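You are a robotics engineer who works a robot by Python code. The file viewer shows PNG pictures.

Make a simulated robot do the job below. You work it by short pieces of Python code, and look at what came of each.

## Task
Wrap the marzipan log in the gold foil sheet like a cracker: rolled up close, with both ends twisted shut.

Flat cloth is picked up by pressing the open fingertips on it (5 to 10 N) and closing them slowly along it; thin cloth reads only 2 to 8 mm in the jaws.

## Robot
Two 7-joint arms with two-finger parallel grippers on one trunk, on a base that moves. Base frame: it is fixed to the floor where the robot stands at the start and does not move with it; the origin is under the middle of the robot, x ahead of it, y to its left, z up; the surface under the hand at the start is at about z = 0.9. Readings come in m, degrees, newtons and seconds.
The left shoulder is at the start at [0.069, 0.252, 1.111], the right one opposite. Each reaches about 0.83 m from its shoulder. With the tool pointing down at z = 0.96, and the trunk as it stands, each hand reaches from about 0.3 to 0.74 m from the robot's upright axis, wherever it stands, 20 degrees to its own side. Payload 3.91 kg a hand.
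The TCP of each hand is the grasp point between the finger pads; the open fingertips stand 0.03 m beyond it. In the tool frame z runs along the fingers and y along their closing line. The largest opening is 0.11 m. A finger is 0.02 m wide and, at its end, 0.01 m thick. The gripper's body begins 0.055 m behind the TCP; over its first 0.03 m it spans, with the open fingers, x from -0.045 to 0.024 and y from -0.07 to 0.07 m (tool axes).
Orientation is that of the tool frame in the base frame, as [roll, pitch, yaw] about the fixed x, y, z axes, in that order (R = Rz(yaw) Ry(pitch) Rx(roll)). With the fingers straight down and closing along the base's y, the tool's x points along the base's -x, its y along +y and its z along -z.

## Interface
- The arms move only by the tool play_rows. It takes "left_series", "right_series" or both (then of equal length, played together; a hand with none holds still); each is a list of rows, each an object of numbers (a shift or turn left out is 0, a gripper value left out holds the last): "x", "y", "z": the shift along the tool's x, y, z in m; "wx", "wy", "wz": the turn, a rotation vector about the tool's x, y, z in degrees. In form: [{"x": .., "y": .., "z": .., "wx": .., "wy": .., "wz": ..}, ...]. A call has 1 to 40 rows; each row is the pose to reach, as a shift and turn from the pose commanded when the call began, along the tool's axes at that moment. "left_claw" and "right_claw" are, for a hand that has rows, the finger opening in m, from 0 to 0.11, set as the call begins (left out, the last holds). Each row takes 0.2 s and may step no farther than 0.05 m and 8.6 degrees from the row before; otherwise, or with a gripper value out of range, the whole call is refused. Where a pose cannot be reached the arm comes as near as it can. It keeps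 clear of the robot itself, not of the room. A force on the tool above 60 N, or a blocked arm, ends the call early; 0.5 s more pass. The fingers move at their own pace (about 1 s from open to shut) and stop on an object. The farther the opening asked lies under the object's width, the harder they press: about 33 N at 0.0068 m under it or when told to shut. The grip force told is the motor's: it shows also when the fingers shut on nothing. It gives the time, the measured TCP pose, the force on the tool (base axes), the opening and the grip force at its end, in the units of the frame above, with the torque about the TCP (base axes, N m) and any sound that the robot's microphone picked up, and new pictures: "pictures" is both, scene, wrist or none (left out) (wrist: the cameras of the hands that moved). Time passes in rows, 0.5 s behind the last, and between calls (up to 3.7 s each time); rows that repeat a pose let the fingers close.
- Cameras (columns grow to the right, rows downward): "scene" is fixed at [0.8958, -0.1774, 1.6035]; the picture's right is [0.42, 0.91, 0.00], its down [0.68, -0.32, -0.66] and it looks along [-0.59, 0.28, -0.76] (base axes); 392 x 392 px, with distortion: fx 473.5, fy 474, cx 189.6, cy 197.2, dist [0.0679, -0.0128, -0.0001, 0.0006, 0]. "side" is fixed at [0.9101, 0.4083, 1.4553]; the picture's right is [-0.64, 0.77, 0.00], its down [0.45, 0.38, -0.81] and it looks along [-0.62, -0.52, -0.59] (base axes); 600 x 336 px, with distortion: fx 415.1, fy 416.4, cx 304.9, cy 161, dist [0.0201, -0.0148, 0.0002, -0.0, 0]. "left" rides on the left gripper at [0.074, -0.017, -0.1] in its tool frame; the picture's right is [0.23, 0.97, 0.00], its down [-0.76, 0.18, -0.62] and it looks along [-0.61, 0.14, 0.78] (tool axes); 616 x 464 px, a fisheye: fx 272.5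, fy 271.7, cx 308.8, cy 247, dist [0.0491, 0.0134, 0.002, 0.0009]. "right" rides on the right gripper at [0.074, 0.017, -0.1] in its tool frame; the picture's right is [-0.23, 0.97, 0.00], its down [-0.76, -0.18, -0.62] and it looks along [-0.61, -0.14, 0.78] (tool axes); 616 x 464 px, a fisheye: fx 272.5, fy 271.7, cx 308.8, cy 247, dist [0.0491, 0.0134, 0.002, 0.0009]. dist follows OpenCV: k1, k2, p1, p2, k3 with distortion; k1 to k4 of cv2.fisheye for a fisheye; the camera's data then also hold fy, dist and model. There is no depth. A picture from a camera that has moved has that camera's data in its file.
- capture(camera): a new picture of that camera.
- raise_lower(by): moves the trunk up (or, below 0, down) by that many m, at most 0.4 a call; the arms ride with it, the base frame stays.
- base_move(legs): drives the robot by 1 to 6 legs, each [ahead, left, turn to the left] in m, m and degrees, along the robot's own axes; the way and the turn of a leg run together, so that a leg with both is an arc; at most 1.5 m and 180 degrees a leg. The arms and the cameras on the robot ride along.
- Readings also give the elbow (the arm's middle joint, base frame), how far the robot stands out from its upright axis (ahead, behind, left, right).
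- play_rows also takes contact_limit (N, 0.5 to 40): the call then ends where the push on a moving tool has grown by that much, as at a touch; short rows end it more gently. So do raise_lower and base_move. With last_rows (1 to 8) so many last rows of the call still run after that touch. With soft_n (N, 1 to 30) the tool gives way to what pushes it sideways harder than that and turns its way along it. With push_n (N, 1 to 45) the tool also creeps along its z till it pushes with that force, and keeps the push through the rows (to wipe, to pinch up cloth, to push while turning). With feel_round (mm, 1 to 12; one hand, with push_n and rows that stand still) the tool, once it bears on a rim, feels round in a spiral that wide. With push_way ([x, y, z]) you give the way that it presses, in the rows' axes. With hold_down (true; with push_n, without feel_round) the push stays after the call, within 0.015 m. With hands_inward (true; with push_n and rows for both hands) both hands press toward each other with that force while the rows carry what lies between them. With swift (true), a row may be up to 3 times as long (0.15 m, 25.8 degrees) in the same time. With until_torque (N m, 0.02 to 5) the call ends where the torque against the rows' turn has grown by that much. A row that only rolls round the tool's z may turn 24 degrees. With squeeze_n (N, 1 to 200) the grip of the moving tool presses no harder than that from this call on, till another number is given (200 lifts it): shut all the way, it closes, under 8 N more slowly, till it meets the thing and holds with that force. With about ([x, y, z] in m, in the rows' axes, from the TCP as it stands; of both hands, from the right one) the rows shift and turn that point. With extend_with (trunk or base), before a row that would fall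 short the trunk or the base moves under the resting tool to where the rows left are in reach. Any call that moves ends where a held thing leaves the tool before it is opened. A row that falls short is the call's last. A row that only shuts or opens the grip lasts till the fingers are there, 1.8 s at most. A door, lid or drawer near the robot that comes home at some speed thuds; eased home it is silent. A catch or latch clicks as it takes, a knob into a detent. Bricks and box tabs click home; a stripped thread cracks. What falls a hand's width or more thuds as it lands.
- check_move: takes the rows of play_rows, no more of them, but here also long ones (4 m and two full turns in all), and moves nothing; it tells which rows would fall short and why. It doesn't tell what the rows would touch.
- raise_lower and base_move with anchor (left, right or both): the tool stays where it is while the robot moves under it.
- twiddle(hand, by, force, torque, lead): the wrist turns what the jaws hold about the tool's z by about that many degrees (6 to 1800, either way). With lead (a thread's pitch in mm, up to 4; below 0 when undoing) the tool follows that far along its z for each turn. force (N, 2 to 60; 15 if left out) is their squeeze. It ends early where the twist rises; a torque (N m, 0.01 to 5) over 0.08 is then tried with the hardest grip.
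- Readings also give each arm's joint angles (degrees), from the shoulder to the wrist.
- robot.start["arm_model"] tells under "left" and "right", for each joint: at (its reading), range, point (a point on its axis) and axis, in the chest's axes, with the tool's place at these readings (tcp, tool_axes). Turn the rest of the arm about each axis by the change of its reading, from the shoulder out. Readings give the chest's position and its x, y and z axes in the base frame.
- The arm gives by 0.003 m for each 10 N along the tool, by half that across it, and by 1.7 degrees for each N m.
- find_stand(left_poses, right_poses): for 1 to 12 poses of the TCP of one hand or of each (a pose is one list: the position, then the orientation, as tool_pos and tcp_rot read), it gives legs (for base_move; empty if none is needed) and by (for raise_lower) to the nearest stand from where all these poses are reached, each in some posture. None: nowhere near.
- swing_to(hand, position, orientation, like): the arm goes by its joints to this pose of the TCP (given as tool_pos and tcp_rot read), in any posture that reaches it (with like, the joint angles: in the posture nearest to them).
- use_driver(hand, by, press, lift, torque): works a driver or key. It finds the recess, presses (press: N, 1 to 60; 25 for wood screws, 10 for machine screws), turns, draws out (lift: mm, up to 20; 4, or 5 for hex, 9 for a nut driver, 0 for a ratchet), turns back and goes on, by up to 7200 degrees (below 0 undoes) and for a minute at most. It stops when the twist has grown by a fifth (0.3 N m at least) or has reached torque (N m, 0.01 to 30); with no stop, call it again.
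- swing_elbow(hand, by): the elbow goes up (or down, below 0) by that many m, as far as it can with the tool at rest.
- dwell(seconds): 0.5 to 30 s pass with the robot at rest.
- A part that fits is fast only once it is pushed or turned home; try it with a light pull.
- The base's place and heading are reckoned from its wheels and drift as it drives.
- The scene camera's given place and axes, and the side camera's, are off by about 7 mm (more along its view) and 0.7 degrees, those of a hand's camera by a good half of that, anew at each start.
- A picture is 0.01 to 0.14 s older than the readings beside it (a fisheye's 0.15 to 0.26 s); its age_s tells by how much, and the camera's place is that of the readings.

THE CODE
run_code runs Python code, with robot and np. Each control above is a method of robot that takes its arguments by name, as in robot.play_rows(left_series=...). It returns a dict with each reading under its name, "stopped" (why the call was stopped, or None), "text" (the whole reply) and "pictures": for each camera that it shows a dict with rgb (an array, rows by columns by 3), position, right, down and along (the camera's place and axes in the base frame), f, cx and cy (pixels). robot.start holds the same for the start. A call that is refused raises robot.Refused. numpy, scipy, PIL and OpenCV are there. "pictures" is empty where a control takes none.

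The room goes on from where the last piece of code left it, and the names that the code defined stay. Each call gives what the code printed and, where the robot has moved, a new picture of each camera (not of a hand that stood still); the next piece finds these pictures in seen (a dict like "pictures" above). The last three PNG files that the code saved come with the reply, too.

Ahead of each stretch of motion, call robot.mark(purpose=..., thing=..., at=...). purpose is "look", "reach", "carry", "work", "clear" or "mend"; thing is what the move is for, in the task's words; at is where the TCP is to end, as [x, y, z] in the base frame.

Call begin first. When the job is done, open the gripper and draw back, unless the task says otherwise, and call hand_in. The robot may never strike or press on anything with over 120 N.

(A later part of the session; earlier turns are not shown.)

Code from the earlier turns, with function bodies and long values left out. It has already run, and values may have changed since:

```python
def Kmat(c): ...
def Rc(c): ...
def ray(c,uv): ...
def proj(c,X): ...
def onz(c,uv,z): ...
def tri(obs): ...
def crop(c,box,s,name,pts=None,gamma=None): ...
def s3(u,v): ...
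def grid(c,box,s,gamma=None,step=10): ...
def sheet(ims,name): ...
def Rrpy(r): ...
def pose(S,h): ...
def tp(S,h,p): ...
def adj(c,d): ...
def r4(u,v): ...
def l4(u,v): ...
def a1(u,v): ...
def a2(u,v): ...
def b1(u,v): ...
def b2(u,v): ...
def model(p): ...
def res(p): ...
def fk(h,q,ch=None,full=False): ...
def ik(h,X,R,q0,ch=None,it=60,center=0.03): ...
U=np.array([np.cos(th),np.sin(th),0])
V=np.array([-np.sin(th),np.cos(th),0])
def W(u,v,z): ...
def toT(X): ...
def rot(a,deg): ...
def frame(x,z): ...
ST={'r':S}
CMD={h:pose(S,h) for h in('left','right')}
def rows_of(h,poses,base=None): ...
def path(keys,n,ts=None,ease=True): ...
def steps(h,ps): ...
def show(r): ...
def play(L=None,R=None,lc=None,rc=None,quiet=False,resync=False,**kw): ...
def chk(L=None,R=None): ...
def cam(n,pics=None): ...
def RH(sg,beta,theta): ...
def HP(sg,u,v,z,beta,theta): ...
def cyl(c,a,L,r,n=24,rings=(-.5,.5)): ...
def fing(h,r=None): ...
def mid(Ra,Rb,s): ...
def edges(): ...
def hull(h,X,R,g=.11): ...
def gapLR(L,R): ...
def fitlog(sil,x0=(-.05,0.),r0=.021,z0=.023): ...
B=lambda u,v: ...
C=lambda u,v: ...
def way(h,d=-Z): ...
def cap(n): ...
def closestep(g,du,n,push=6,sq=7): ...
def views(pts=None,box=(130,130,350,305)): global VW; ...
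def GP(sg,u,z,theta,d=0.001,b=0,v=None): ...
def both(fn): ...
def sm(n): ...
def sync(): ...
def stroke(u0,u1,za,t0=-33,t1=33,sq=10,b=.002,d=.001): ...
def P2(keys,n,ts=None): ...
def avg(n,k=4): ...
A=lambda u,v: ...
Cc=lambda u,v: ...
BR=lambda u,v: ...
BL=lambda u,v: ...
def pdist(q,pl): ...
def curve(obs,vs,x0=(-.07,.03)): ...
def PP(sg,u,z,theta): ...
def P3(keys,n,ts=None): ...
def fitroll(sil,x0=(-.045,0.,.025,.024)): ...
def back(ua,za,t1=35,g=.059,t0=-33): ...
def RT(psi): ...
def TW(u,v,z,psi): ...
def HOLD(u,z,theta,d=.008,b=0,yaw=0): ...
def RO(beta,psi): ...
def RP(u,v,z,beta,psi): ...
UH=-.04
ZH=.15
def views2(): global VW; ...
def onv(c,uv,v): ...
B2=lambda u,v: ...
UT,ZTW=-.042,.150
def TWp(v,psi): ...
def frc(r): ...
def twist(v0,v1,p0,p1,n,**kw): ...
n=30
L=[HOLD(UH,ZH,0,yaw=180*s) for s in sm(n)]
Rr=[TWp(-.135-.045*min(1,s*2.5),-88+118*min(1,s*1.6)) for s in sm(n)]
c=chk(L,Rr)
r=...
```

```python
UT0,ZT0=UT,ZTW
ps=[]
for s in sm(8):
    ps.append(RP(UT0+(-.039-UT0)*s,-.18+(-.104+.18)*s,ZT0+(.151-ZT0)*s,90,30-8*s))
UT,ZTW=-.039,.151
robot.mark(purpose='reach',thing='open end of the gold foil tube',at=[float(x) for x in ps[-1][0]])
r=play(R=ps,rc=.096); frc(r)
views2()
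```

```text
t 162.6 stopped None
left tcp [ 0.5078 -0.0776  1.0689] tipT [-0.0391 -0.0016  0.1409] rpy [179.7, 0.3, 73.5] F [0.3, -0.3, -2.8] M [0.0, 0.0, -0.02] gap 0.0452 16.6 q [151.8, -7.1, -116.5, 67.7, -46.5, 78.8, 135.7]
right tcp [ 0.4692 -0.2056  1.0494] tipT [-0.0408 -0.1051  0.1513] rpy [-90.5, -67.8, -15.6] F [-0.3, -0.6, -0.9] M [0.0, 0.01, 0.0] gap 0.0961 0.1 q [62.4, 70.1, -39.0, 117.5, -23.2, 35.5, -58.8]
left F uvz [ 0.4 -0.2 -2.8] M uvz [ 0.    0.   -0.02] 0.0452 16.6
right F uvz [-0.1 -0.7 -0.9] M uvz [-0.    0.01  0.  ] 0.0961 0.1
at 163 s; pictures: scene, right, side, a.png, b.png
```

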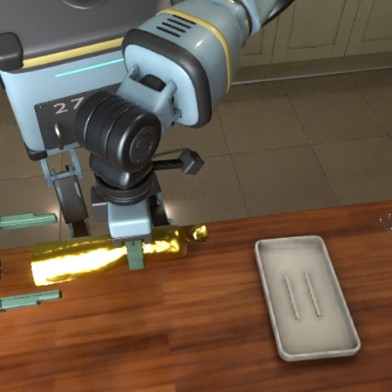

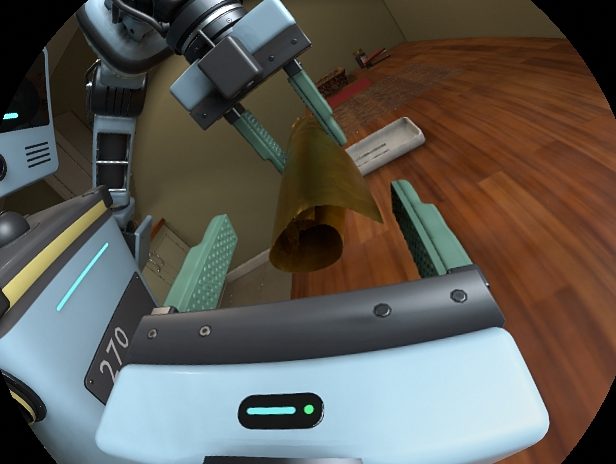

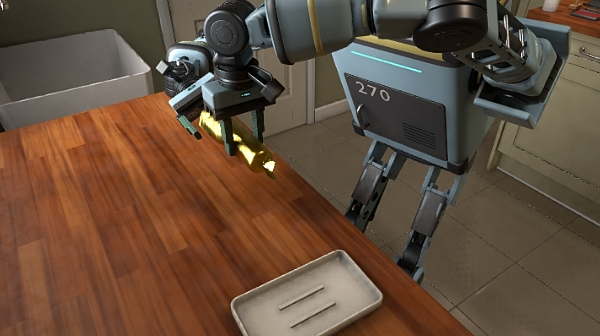

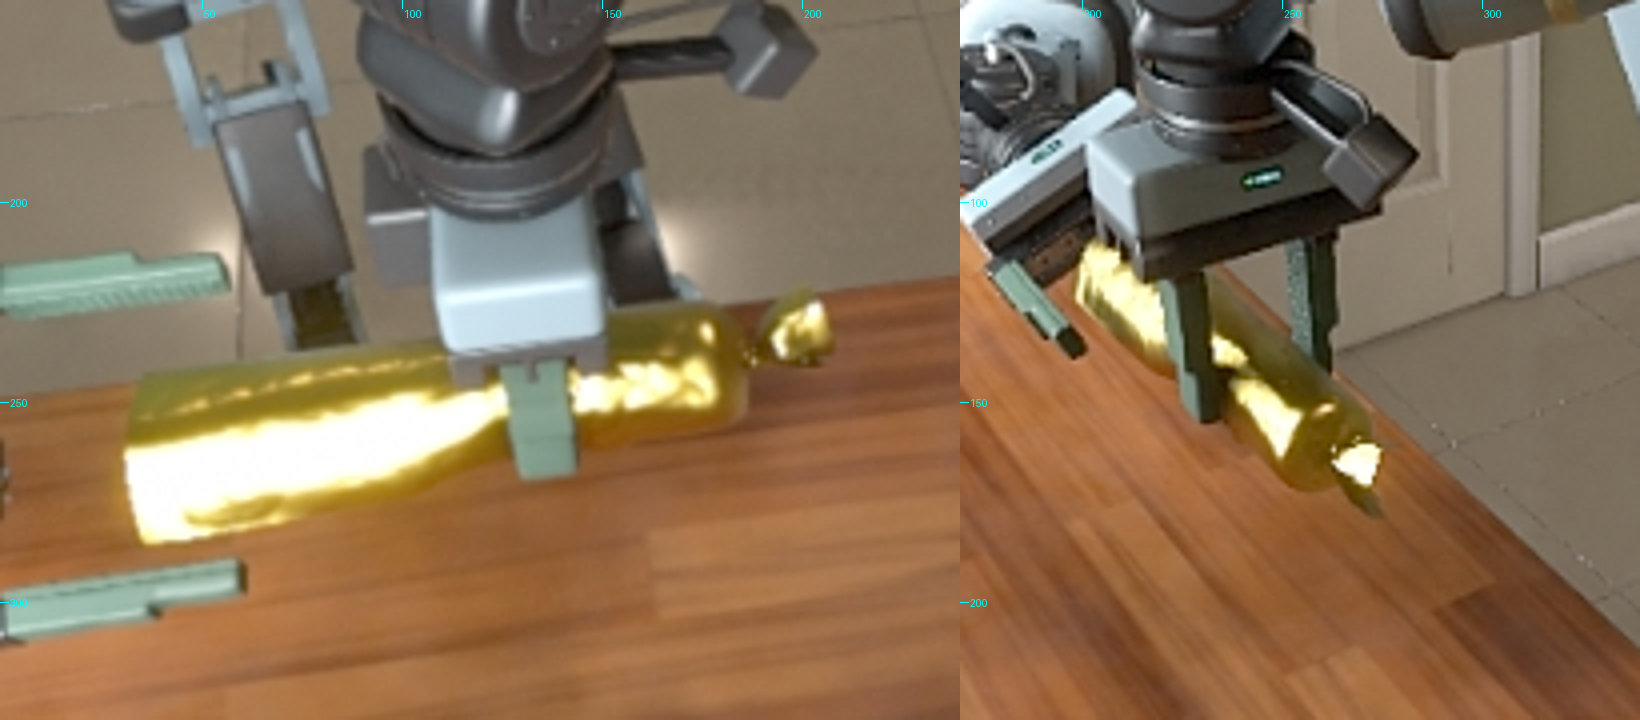

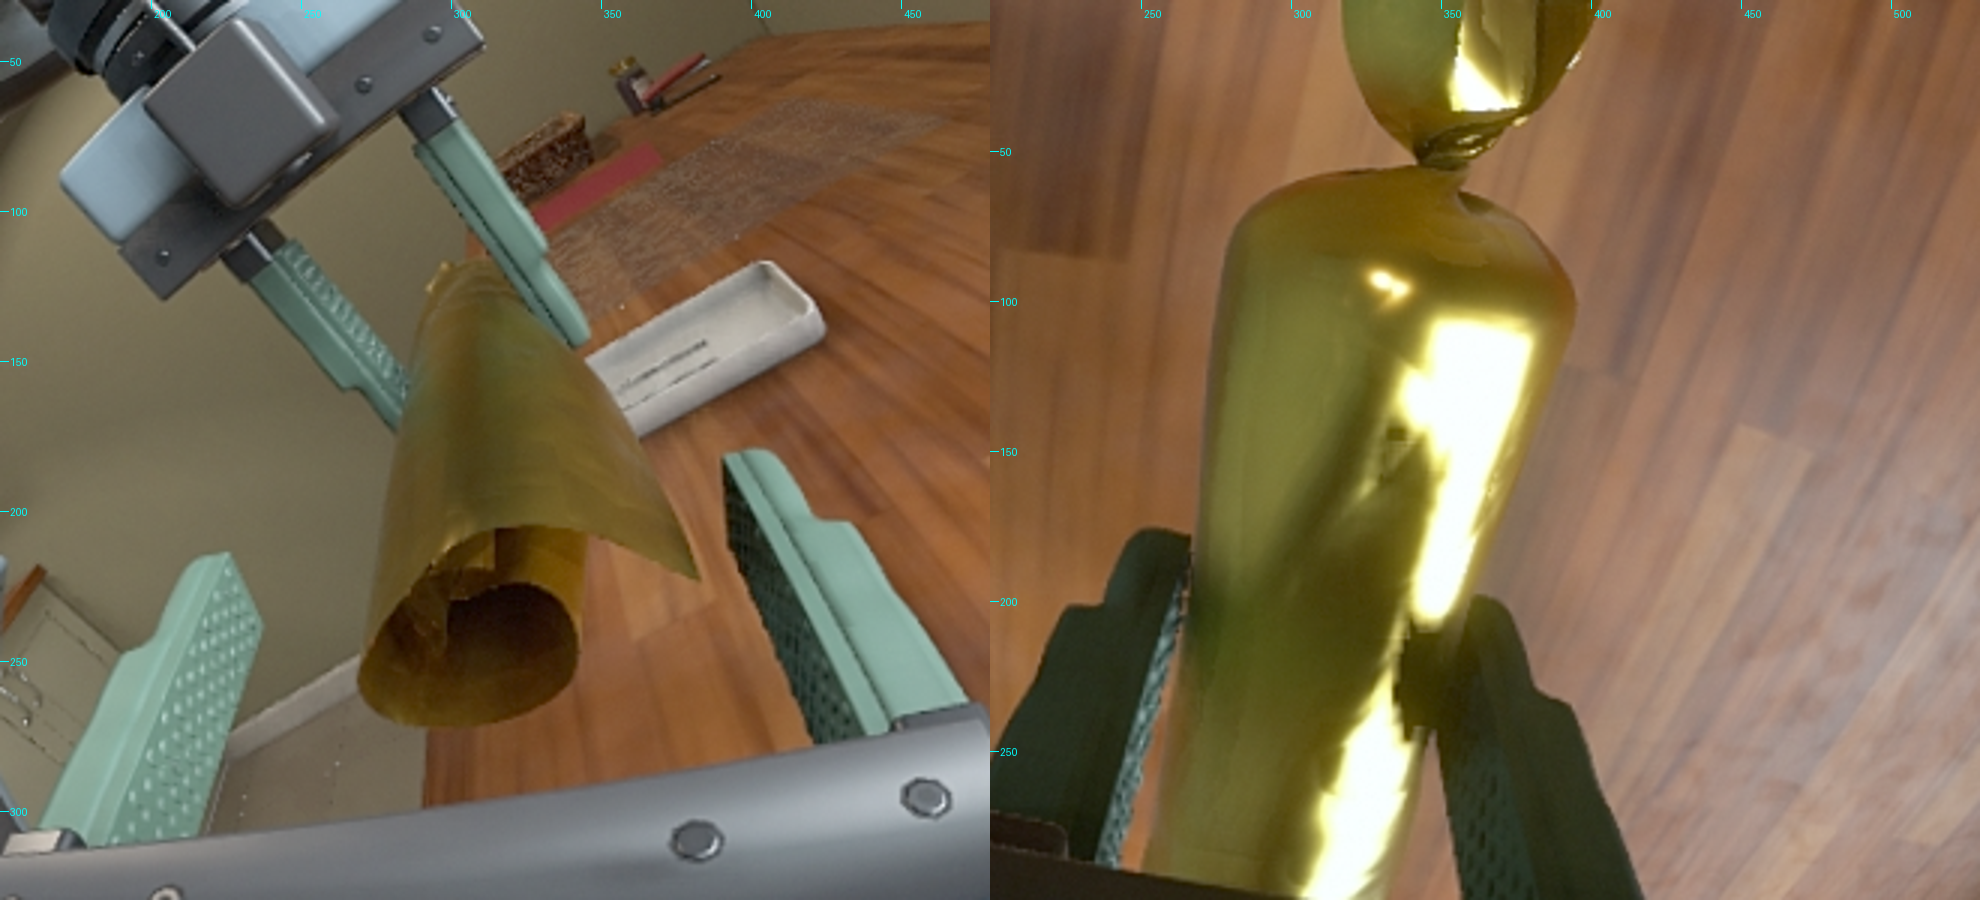

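```python
robot.mark(purpose='work',thing='second end of the gold foil: gather it',at=[float(x) for x in TWp(-.104,22)[0]])
r=play(R=[TWp(-.104,22)],rc=.011,squeeze_n=20); frc(r)
views2()
```

```text
t 166.3 stopped None
left tcp [ 0.5078 -0.0775  1.0689] tipT [-0.0391 -0.0015  0.1409] rpy [179.7, 0.3, 73.5] F [0.6, 0.3, -2.1] M [0.02, 0.01, 0.01] gap 0.0452 16.8 q [151.8, -7.1, -116.5, 67.7, -46.5, 78.8, 135.7]
right tcp [ 0.4698 -0.2056  1.0485] tipT [-0.0403 -0.1049  0.1504] rpy [-90.6, -67.8, -15.4] F [1.1, 0.2, -0.7] M [-0.01, 0.0, 0.01] gap 0.0115 0.1 q [62.6, 69.9, -39.1, 117.3, -23.4, 35.6, -58.5]
left F uvz [ 0.5  0.5 -2.1] M uvz [0.02 0.02 0.01] 0.0452 16.8
right F uvz [ 1.   0.5 -0.7] M uvz [-0.01 -0.    0.01] 0.0115 0.1
at 167 s; pictures: scene, right, side, a.png, b.png
```

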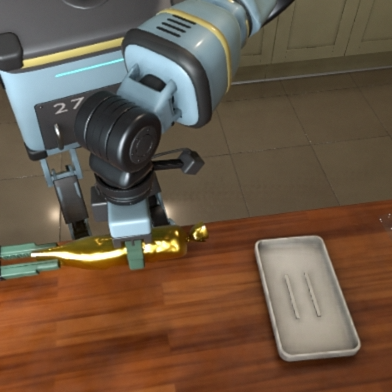

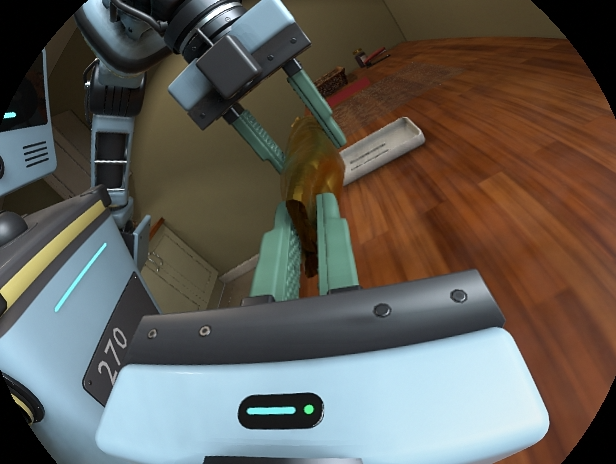

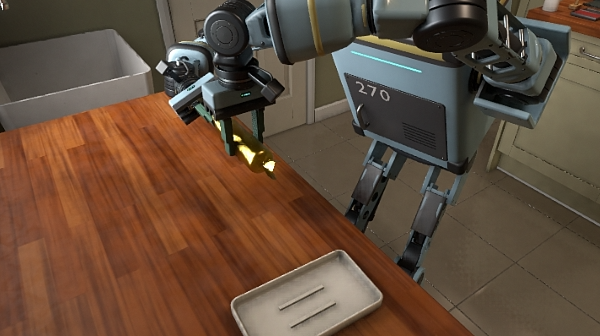

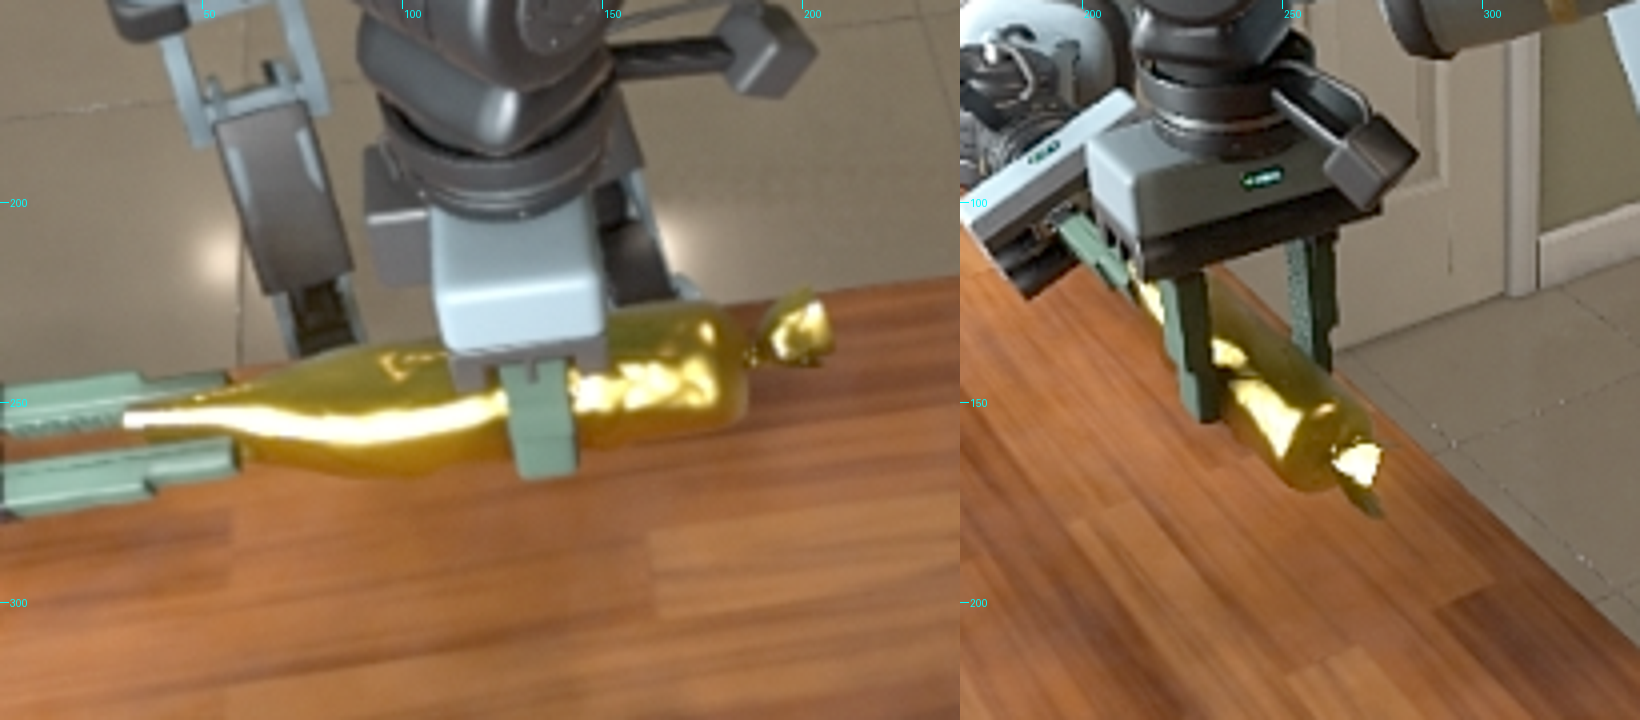

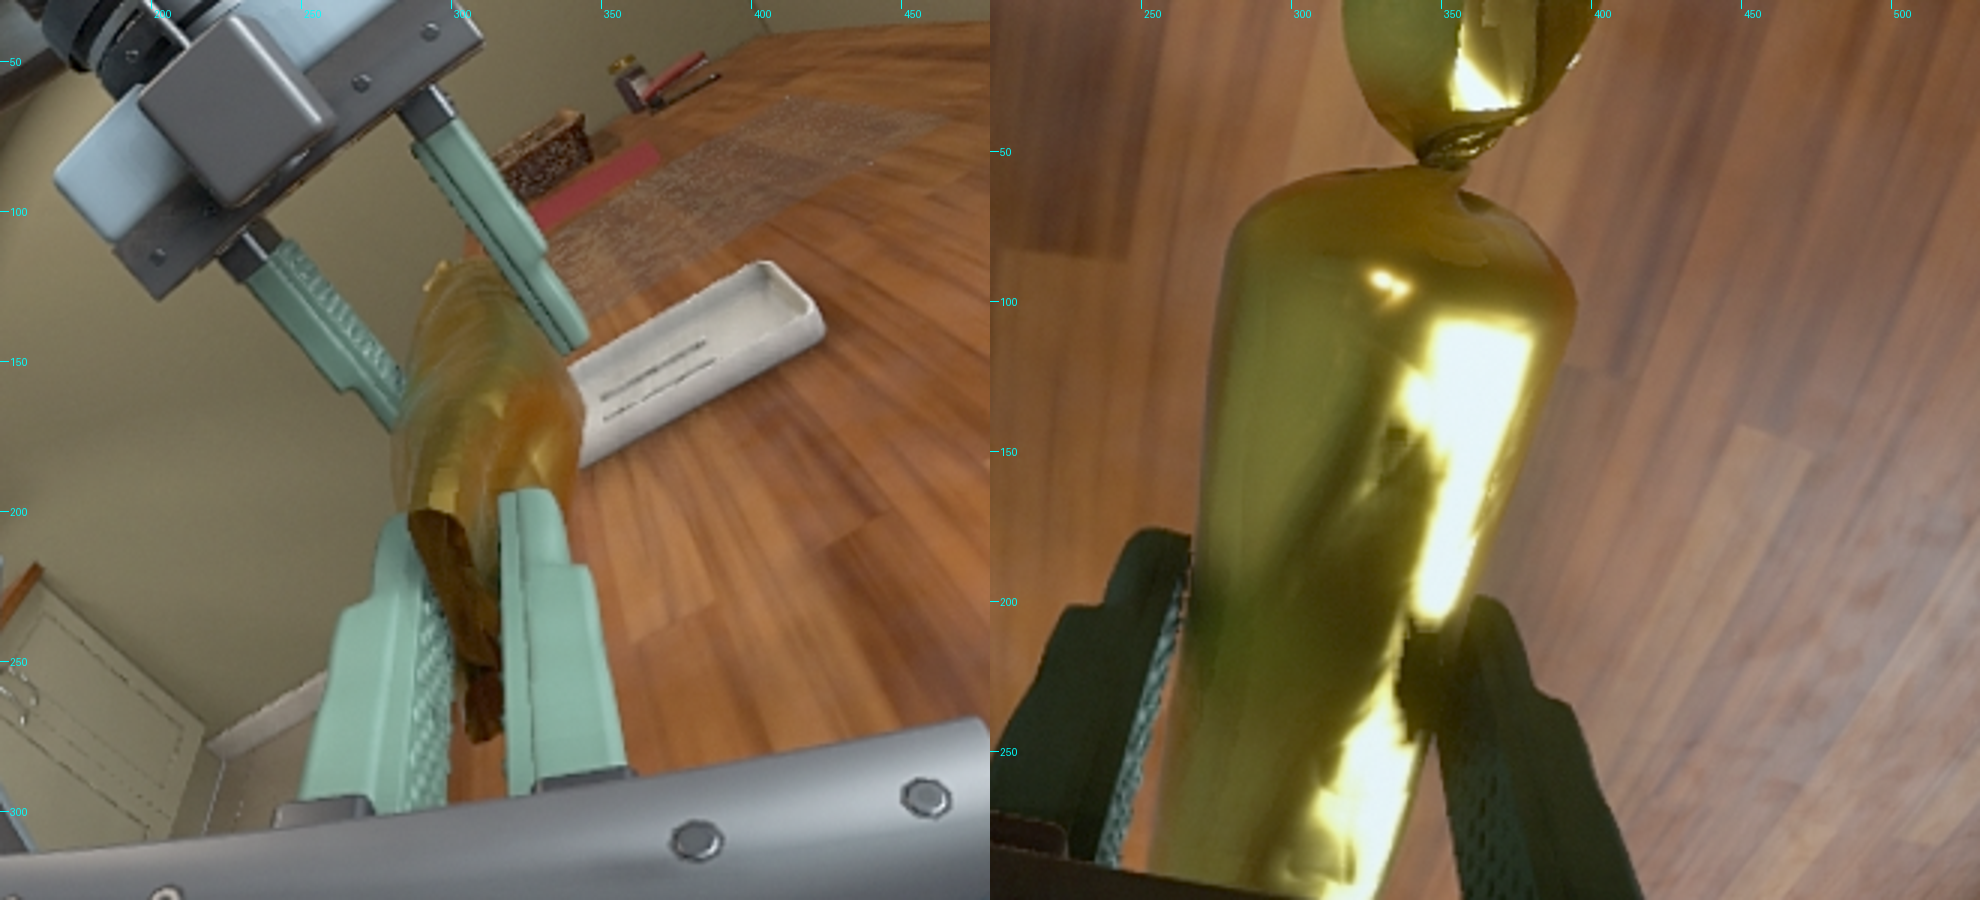

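```python
for p in [(435,510),(485,742)]:
    print(p, np.round(onv(VW['right'],B2(*p),-.139),4))
robot.mark(purpose='work',thing='second end of the gold foil: gather it crosswise',at=[float(x) for x in TWp(-.104,-68)[0]])
r=play(R=[TWp(-.104,22)]*2+[TWp(-.104,22-90*s) for s in sm(7)],rc=.09); frc(r)
views2()
```

```text
(435, 510) [-0.0302 -0.139   0.175 ]
(485, 742) [-0.0506 -0.139   0.1336]
t 170.0 stopped None
left tcp [ 0.5077 -0.0776  1.0691] tipT [-0.0392 -0.0016  0.1411] rpy [179.7, 0.3, 73.5] F [-0.2, -0.1, -2.6] M [0.01, -0.01, 0.0] gap 0.0452 15.5 q [151.9, -7.1, -116.5, 67.7, -46.5, 78.9, 135.7]
right tcp [ 0.4707 -0.2065  1.0489] tipT [-0.0391 -0.1055  0.151 ] rpy [89.7, -22.2, 164.0] F [-0.2, 0.5, -0.7] M [0.04, 0.01, -0.03] gap 0.0895 0.0 q [48.7, 59.1, -18.2, 117.2, -43.2, 42.7, -132.2]
left F uvz [-0.2 -0.2 -2.6] M uvz [ 0.01 -0.01  0.  ] 0.0452 15.5
right F uvz [-0.3  0.4 -0.7] M uvz [ 0.04  0.02 -0.03] 0.0895 0.0
at 171 s; pictures: scene, right, side, a.png, b.png
```

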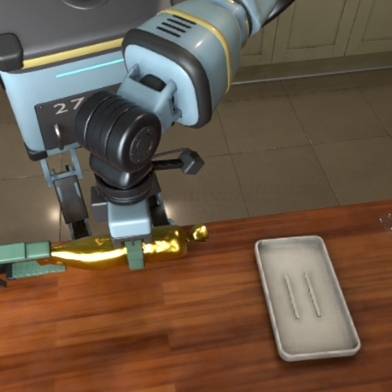

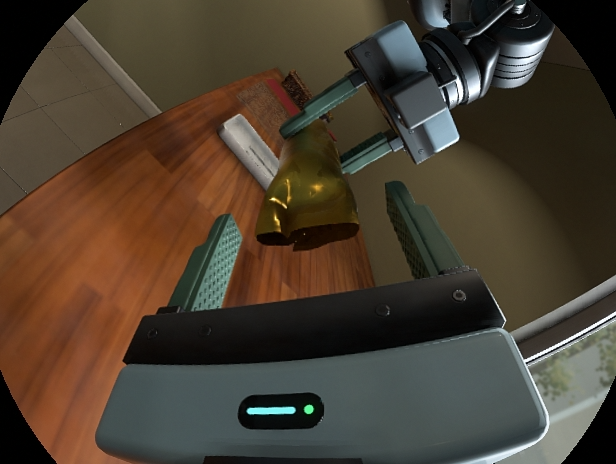

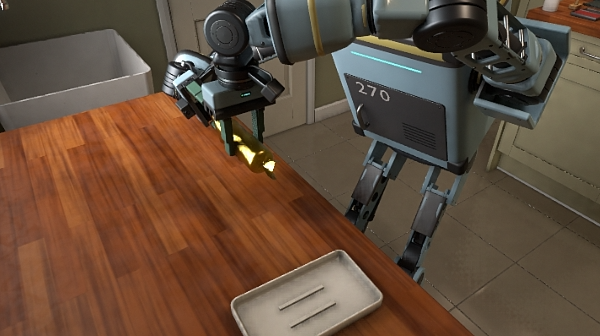

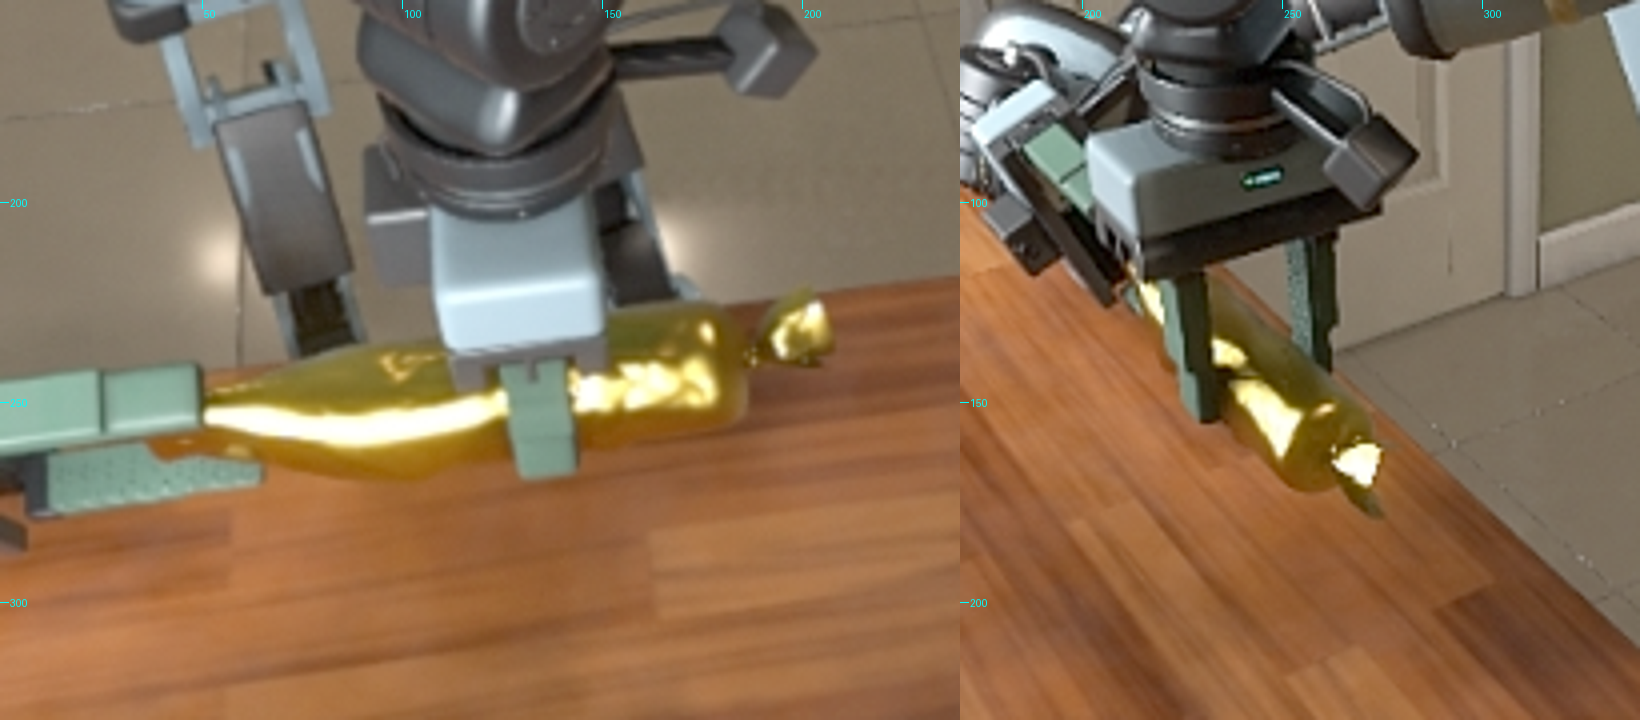

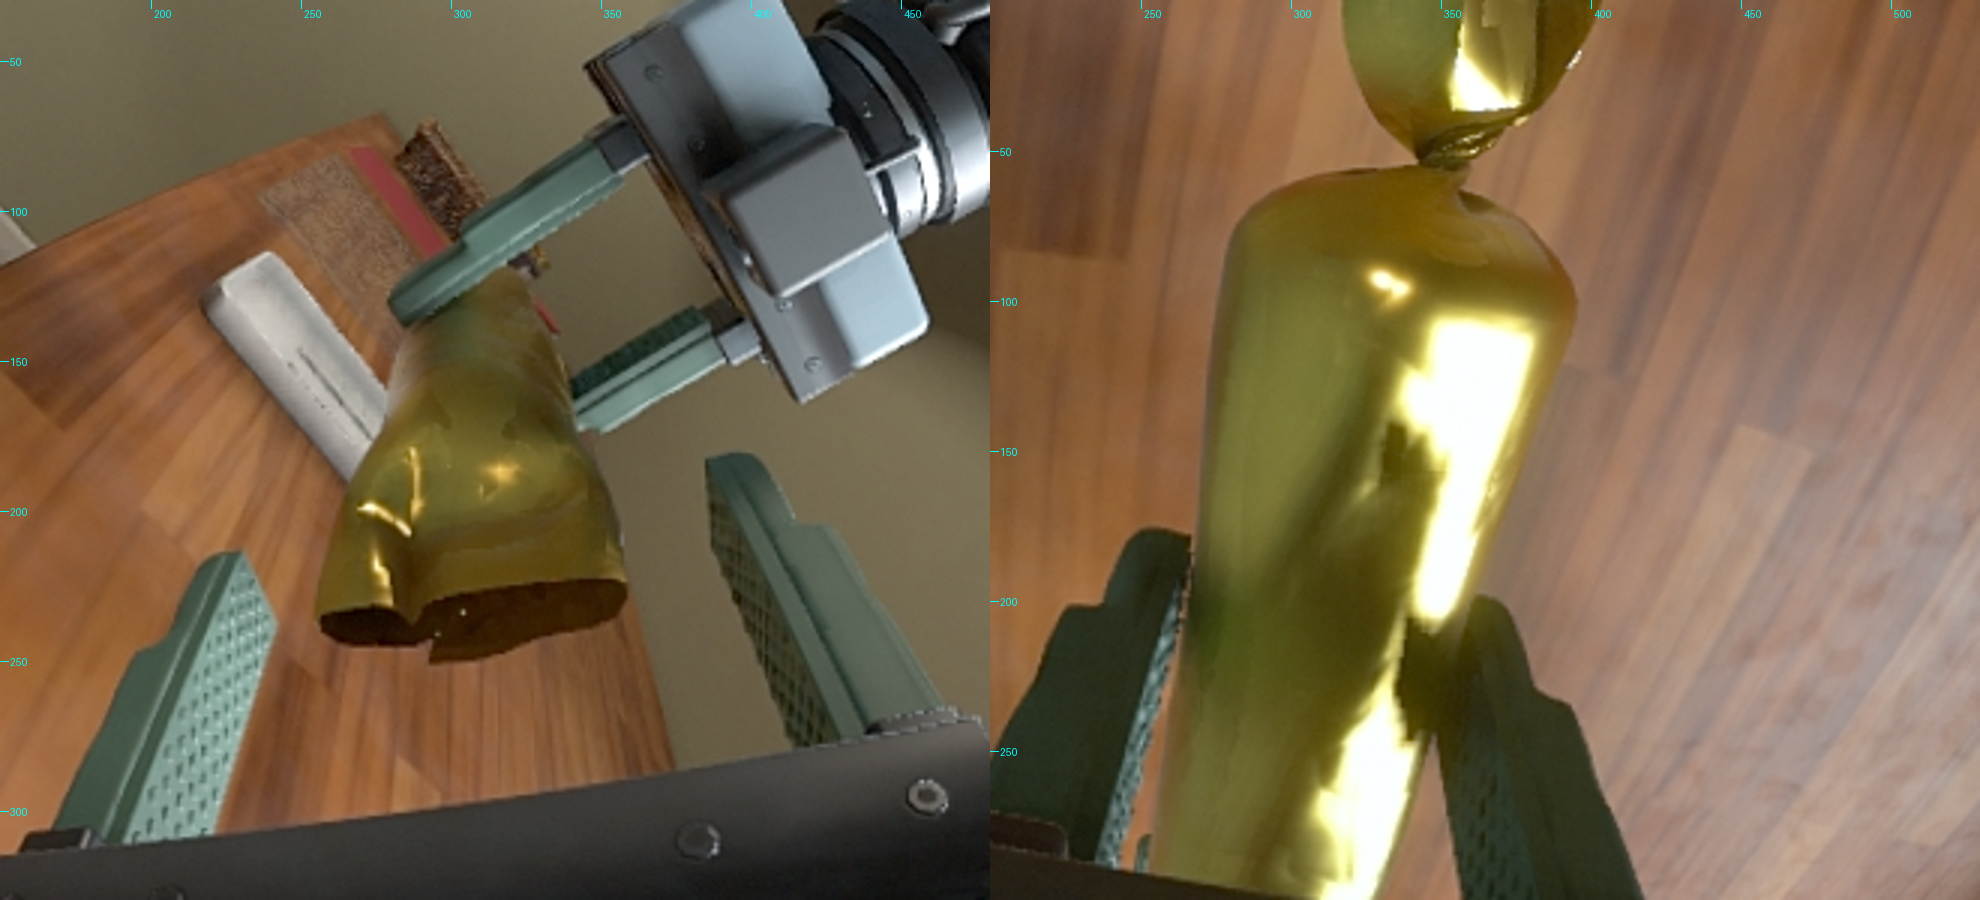

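```python
robot.mark(purpose='work',thing='second end of the gold foil: pinch it for the twist',at=[float(x) for x in TWp(-.104,-68)[0]])
r=play(R=[TWp(-.104,-68)],rc=0); frc(r)
views2()
```

```text
t 174.4 stopped None
left tcp [ 0.5075 -0.0781  1.069 ] tipT [-0.0393 -0.0022  0.141 ] rpy [179.7, 0.4, 73.5] F [-0.3, -3.4, -1.4] M [-0.04, 0.02, -0.02] gap 0.0448 16.3 q [151.9, -7.0, -116.4, 67.7, -46.4, 78.8, 135.7]
right tcp [ 0.4706 -0.2061  1.0472] tipT [-0.0393 -0.1052  0.1492] rpy [89.9, -22.4, 163.9] F [0.2, 2.9, -0.4] M [-0.03, 0.01, 0.04] gap 0.0019 32.8 q [49.0, 59.1, -18.5, 117.3, -43.5, 42.5, -131.7]
left F uvz [ 0.7 -3.3 -1.4] M uvz [-0.04  0.01 -0.02] 0.0448 16.3
right F uvz [-0.6  2.8 -0.4] M uvz [-0.03  0.    0.04] 0.0019 32.8
at 174 s; pictures: scene, right, side, a.png, b.png
```

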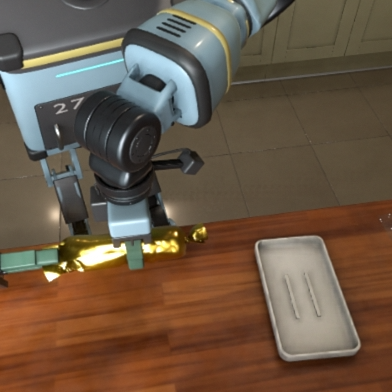

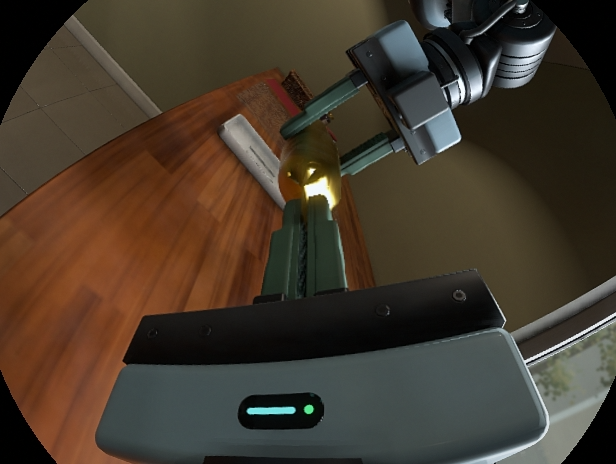

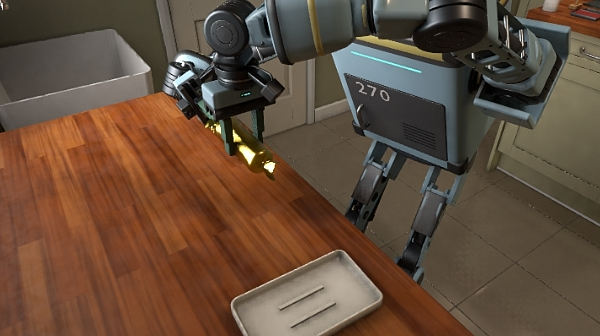

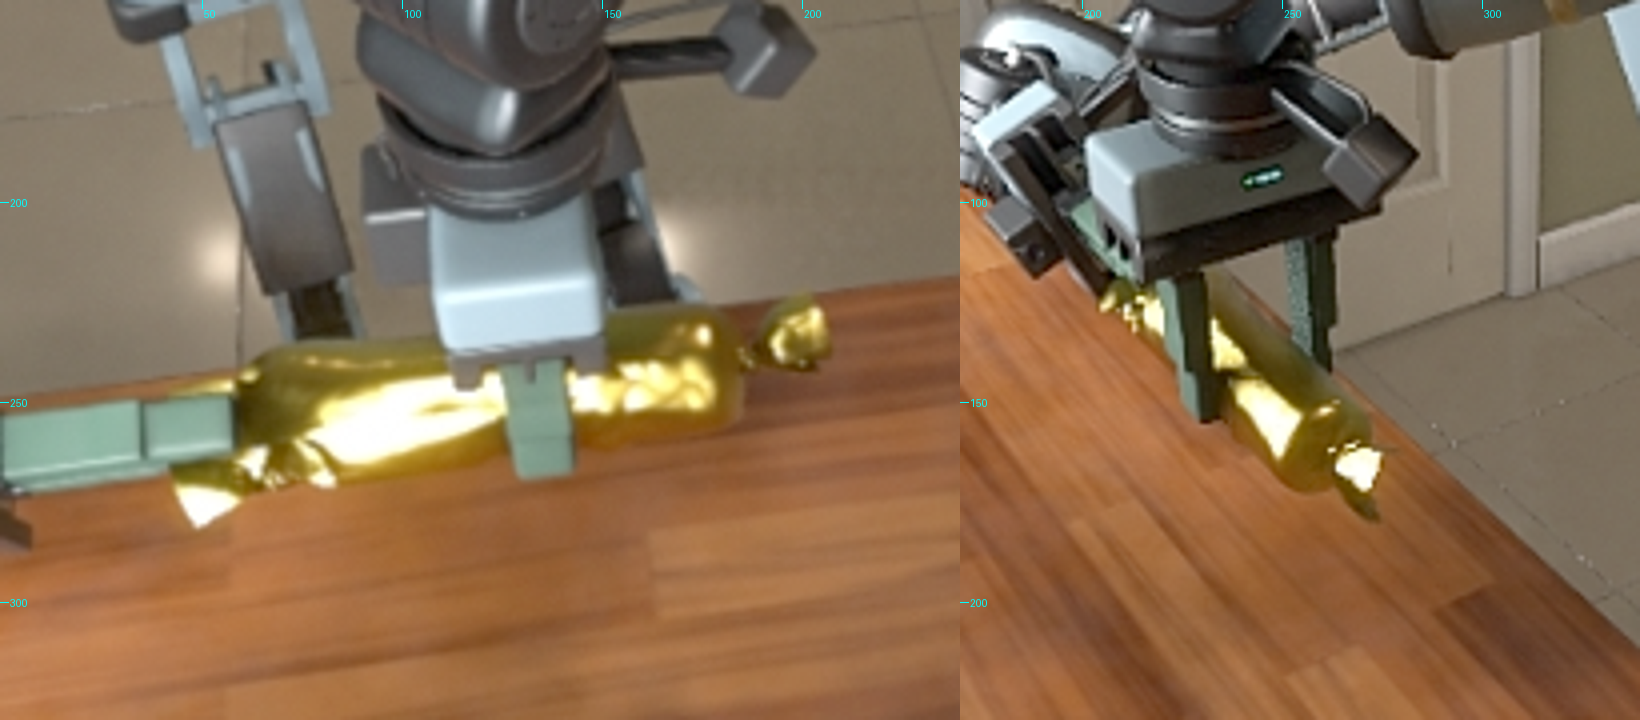

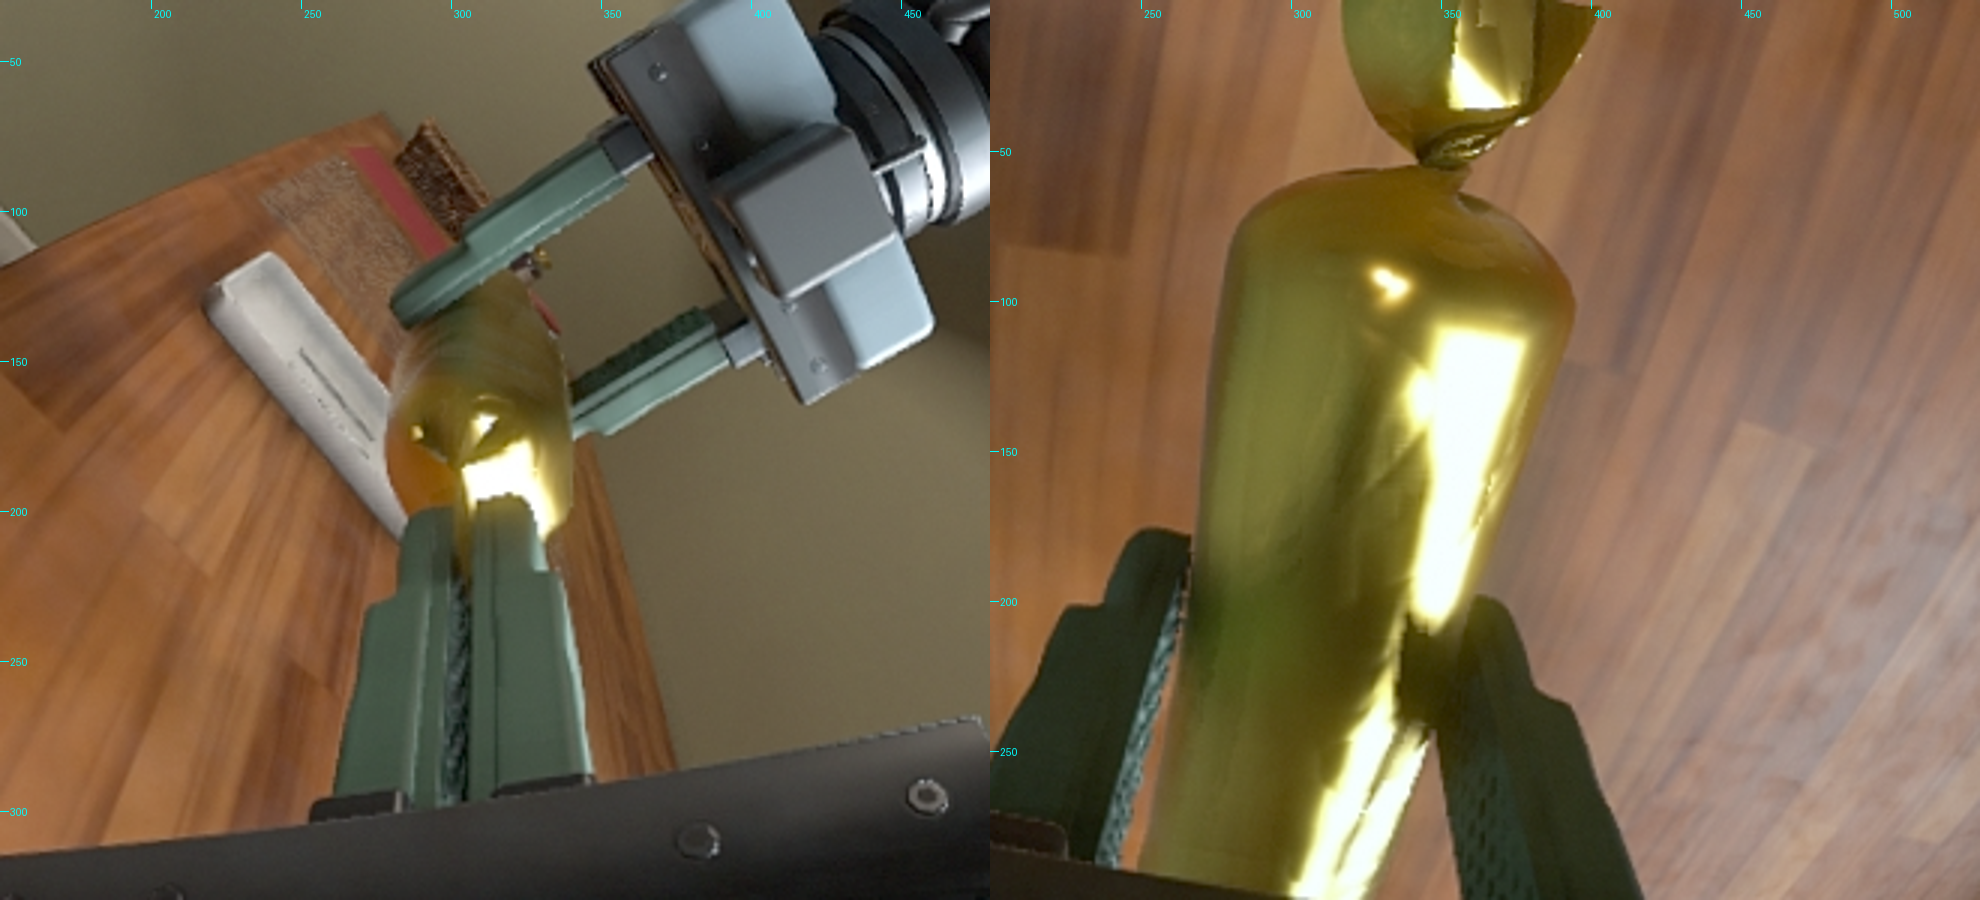

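```python
robot.mark(purpose='work',thing='second end of the gold foil: twist it shut',at=[float(x) for x in TWp(-.085,270)[0]])
r=twist(-.104,-.095,-68,52,16)
views2()
```

```text
t 177.9 stopped None
left tcp [ 0.5078 -0.0781  1.0691] tipT [-0.039  -0.0021  0.1411] rpy [179.7, 0.4, 73.7] F [0.8, -3.1, -1.8] M [-0.11, 0.05, 0.09] gap 0.0451 16.7 q [151.8, -7.1, -116.5, 67.6, -46.4, 78.7, 135.9]
right tcp [ 0.4739 -0.1958  1.0469] tipT [-0.0391 -0.0944  0.149 ] rpy [-89.8, -37.9, -16.1] F [-0.9, 3.3, 0.9] M [-0.05, -0.03, 0.01] gap 0.0023 19.3 q [69.5, 70.3, -47.7, 117.3, -19.0, 33.4, -32.8]
left F uvz [ 1.6 -2.8 -1.8] M uvz [-0.12  0.02  0.09] 0.0451 16.7
right F uvz [-1.8  2.9  0.9] M uvz [-0.04 -0.04  0.01] 0.0023 19.3
at 178 s; pictures: scene, right, side, a.png, b.png
```

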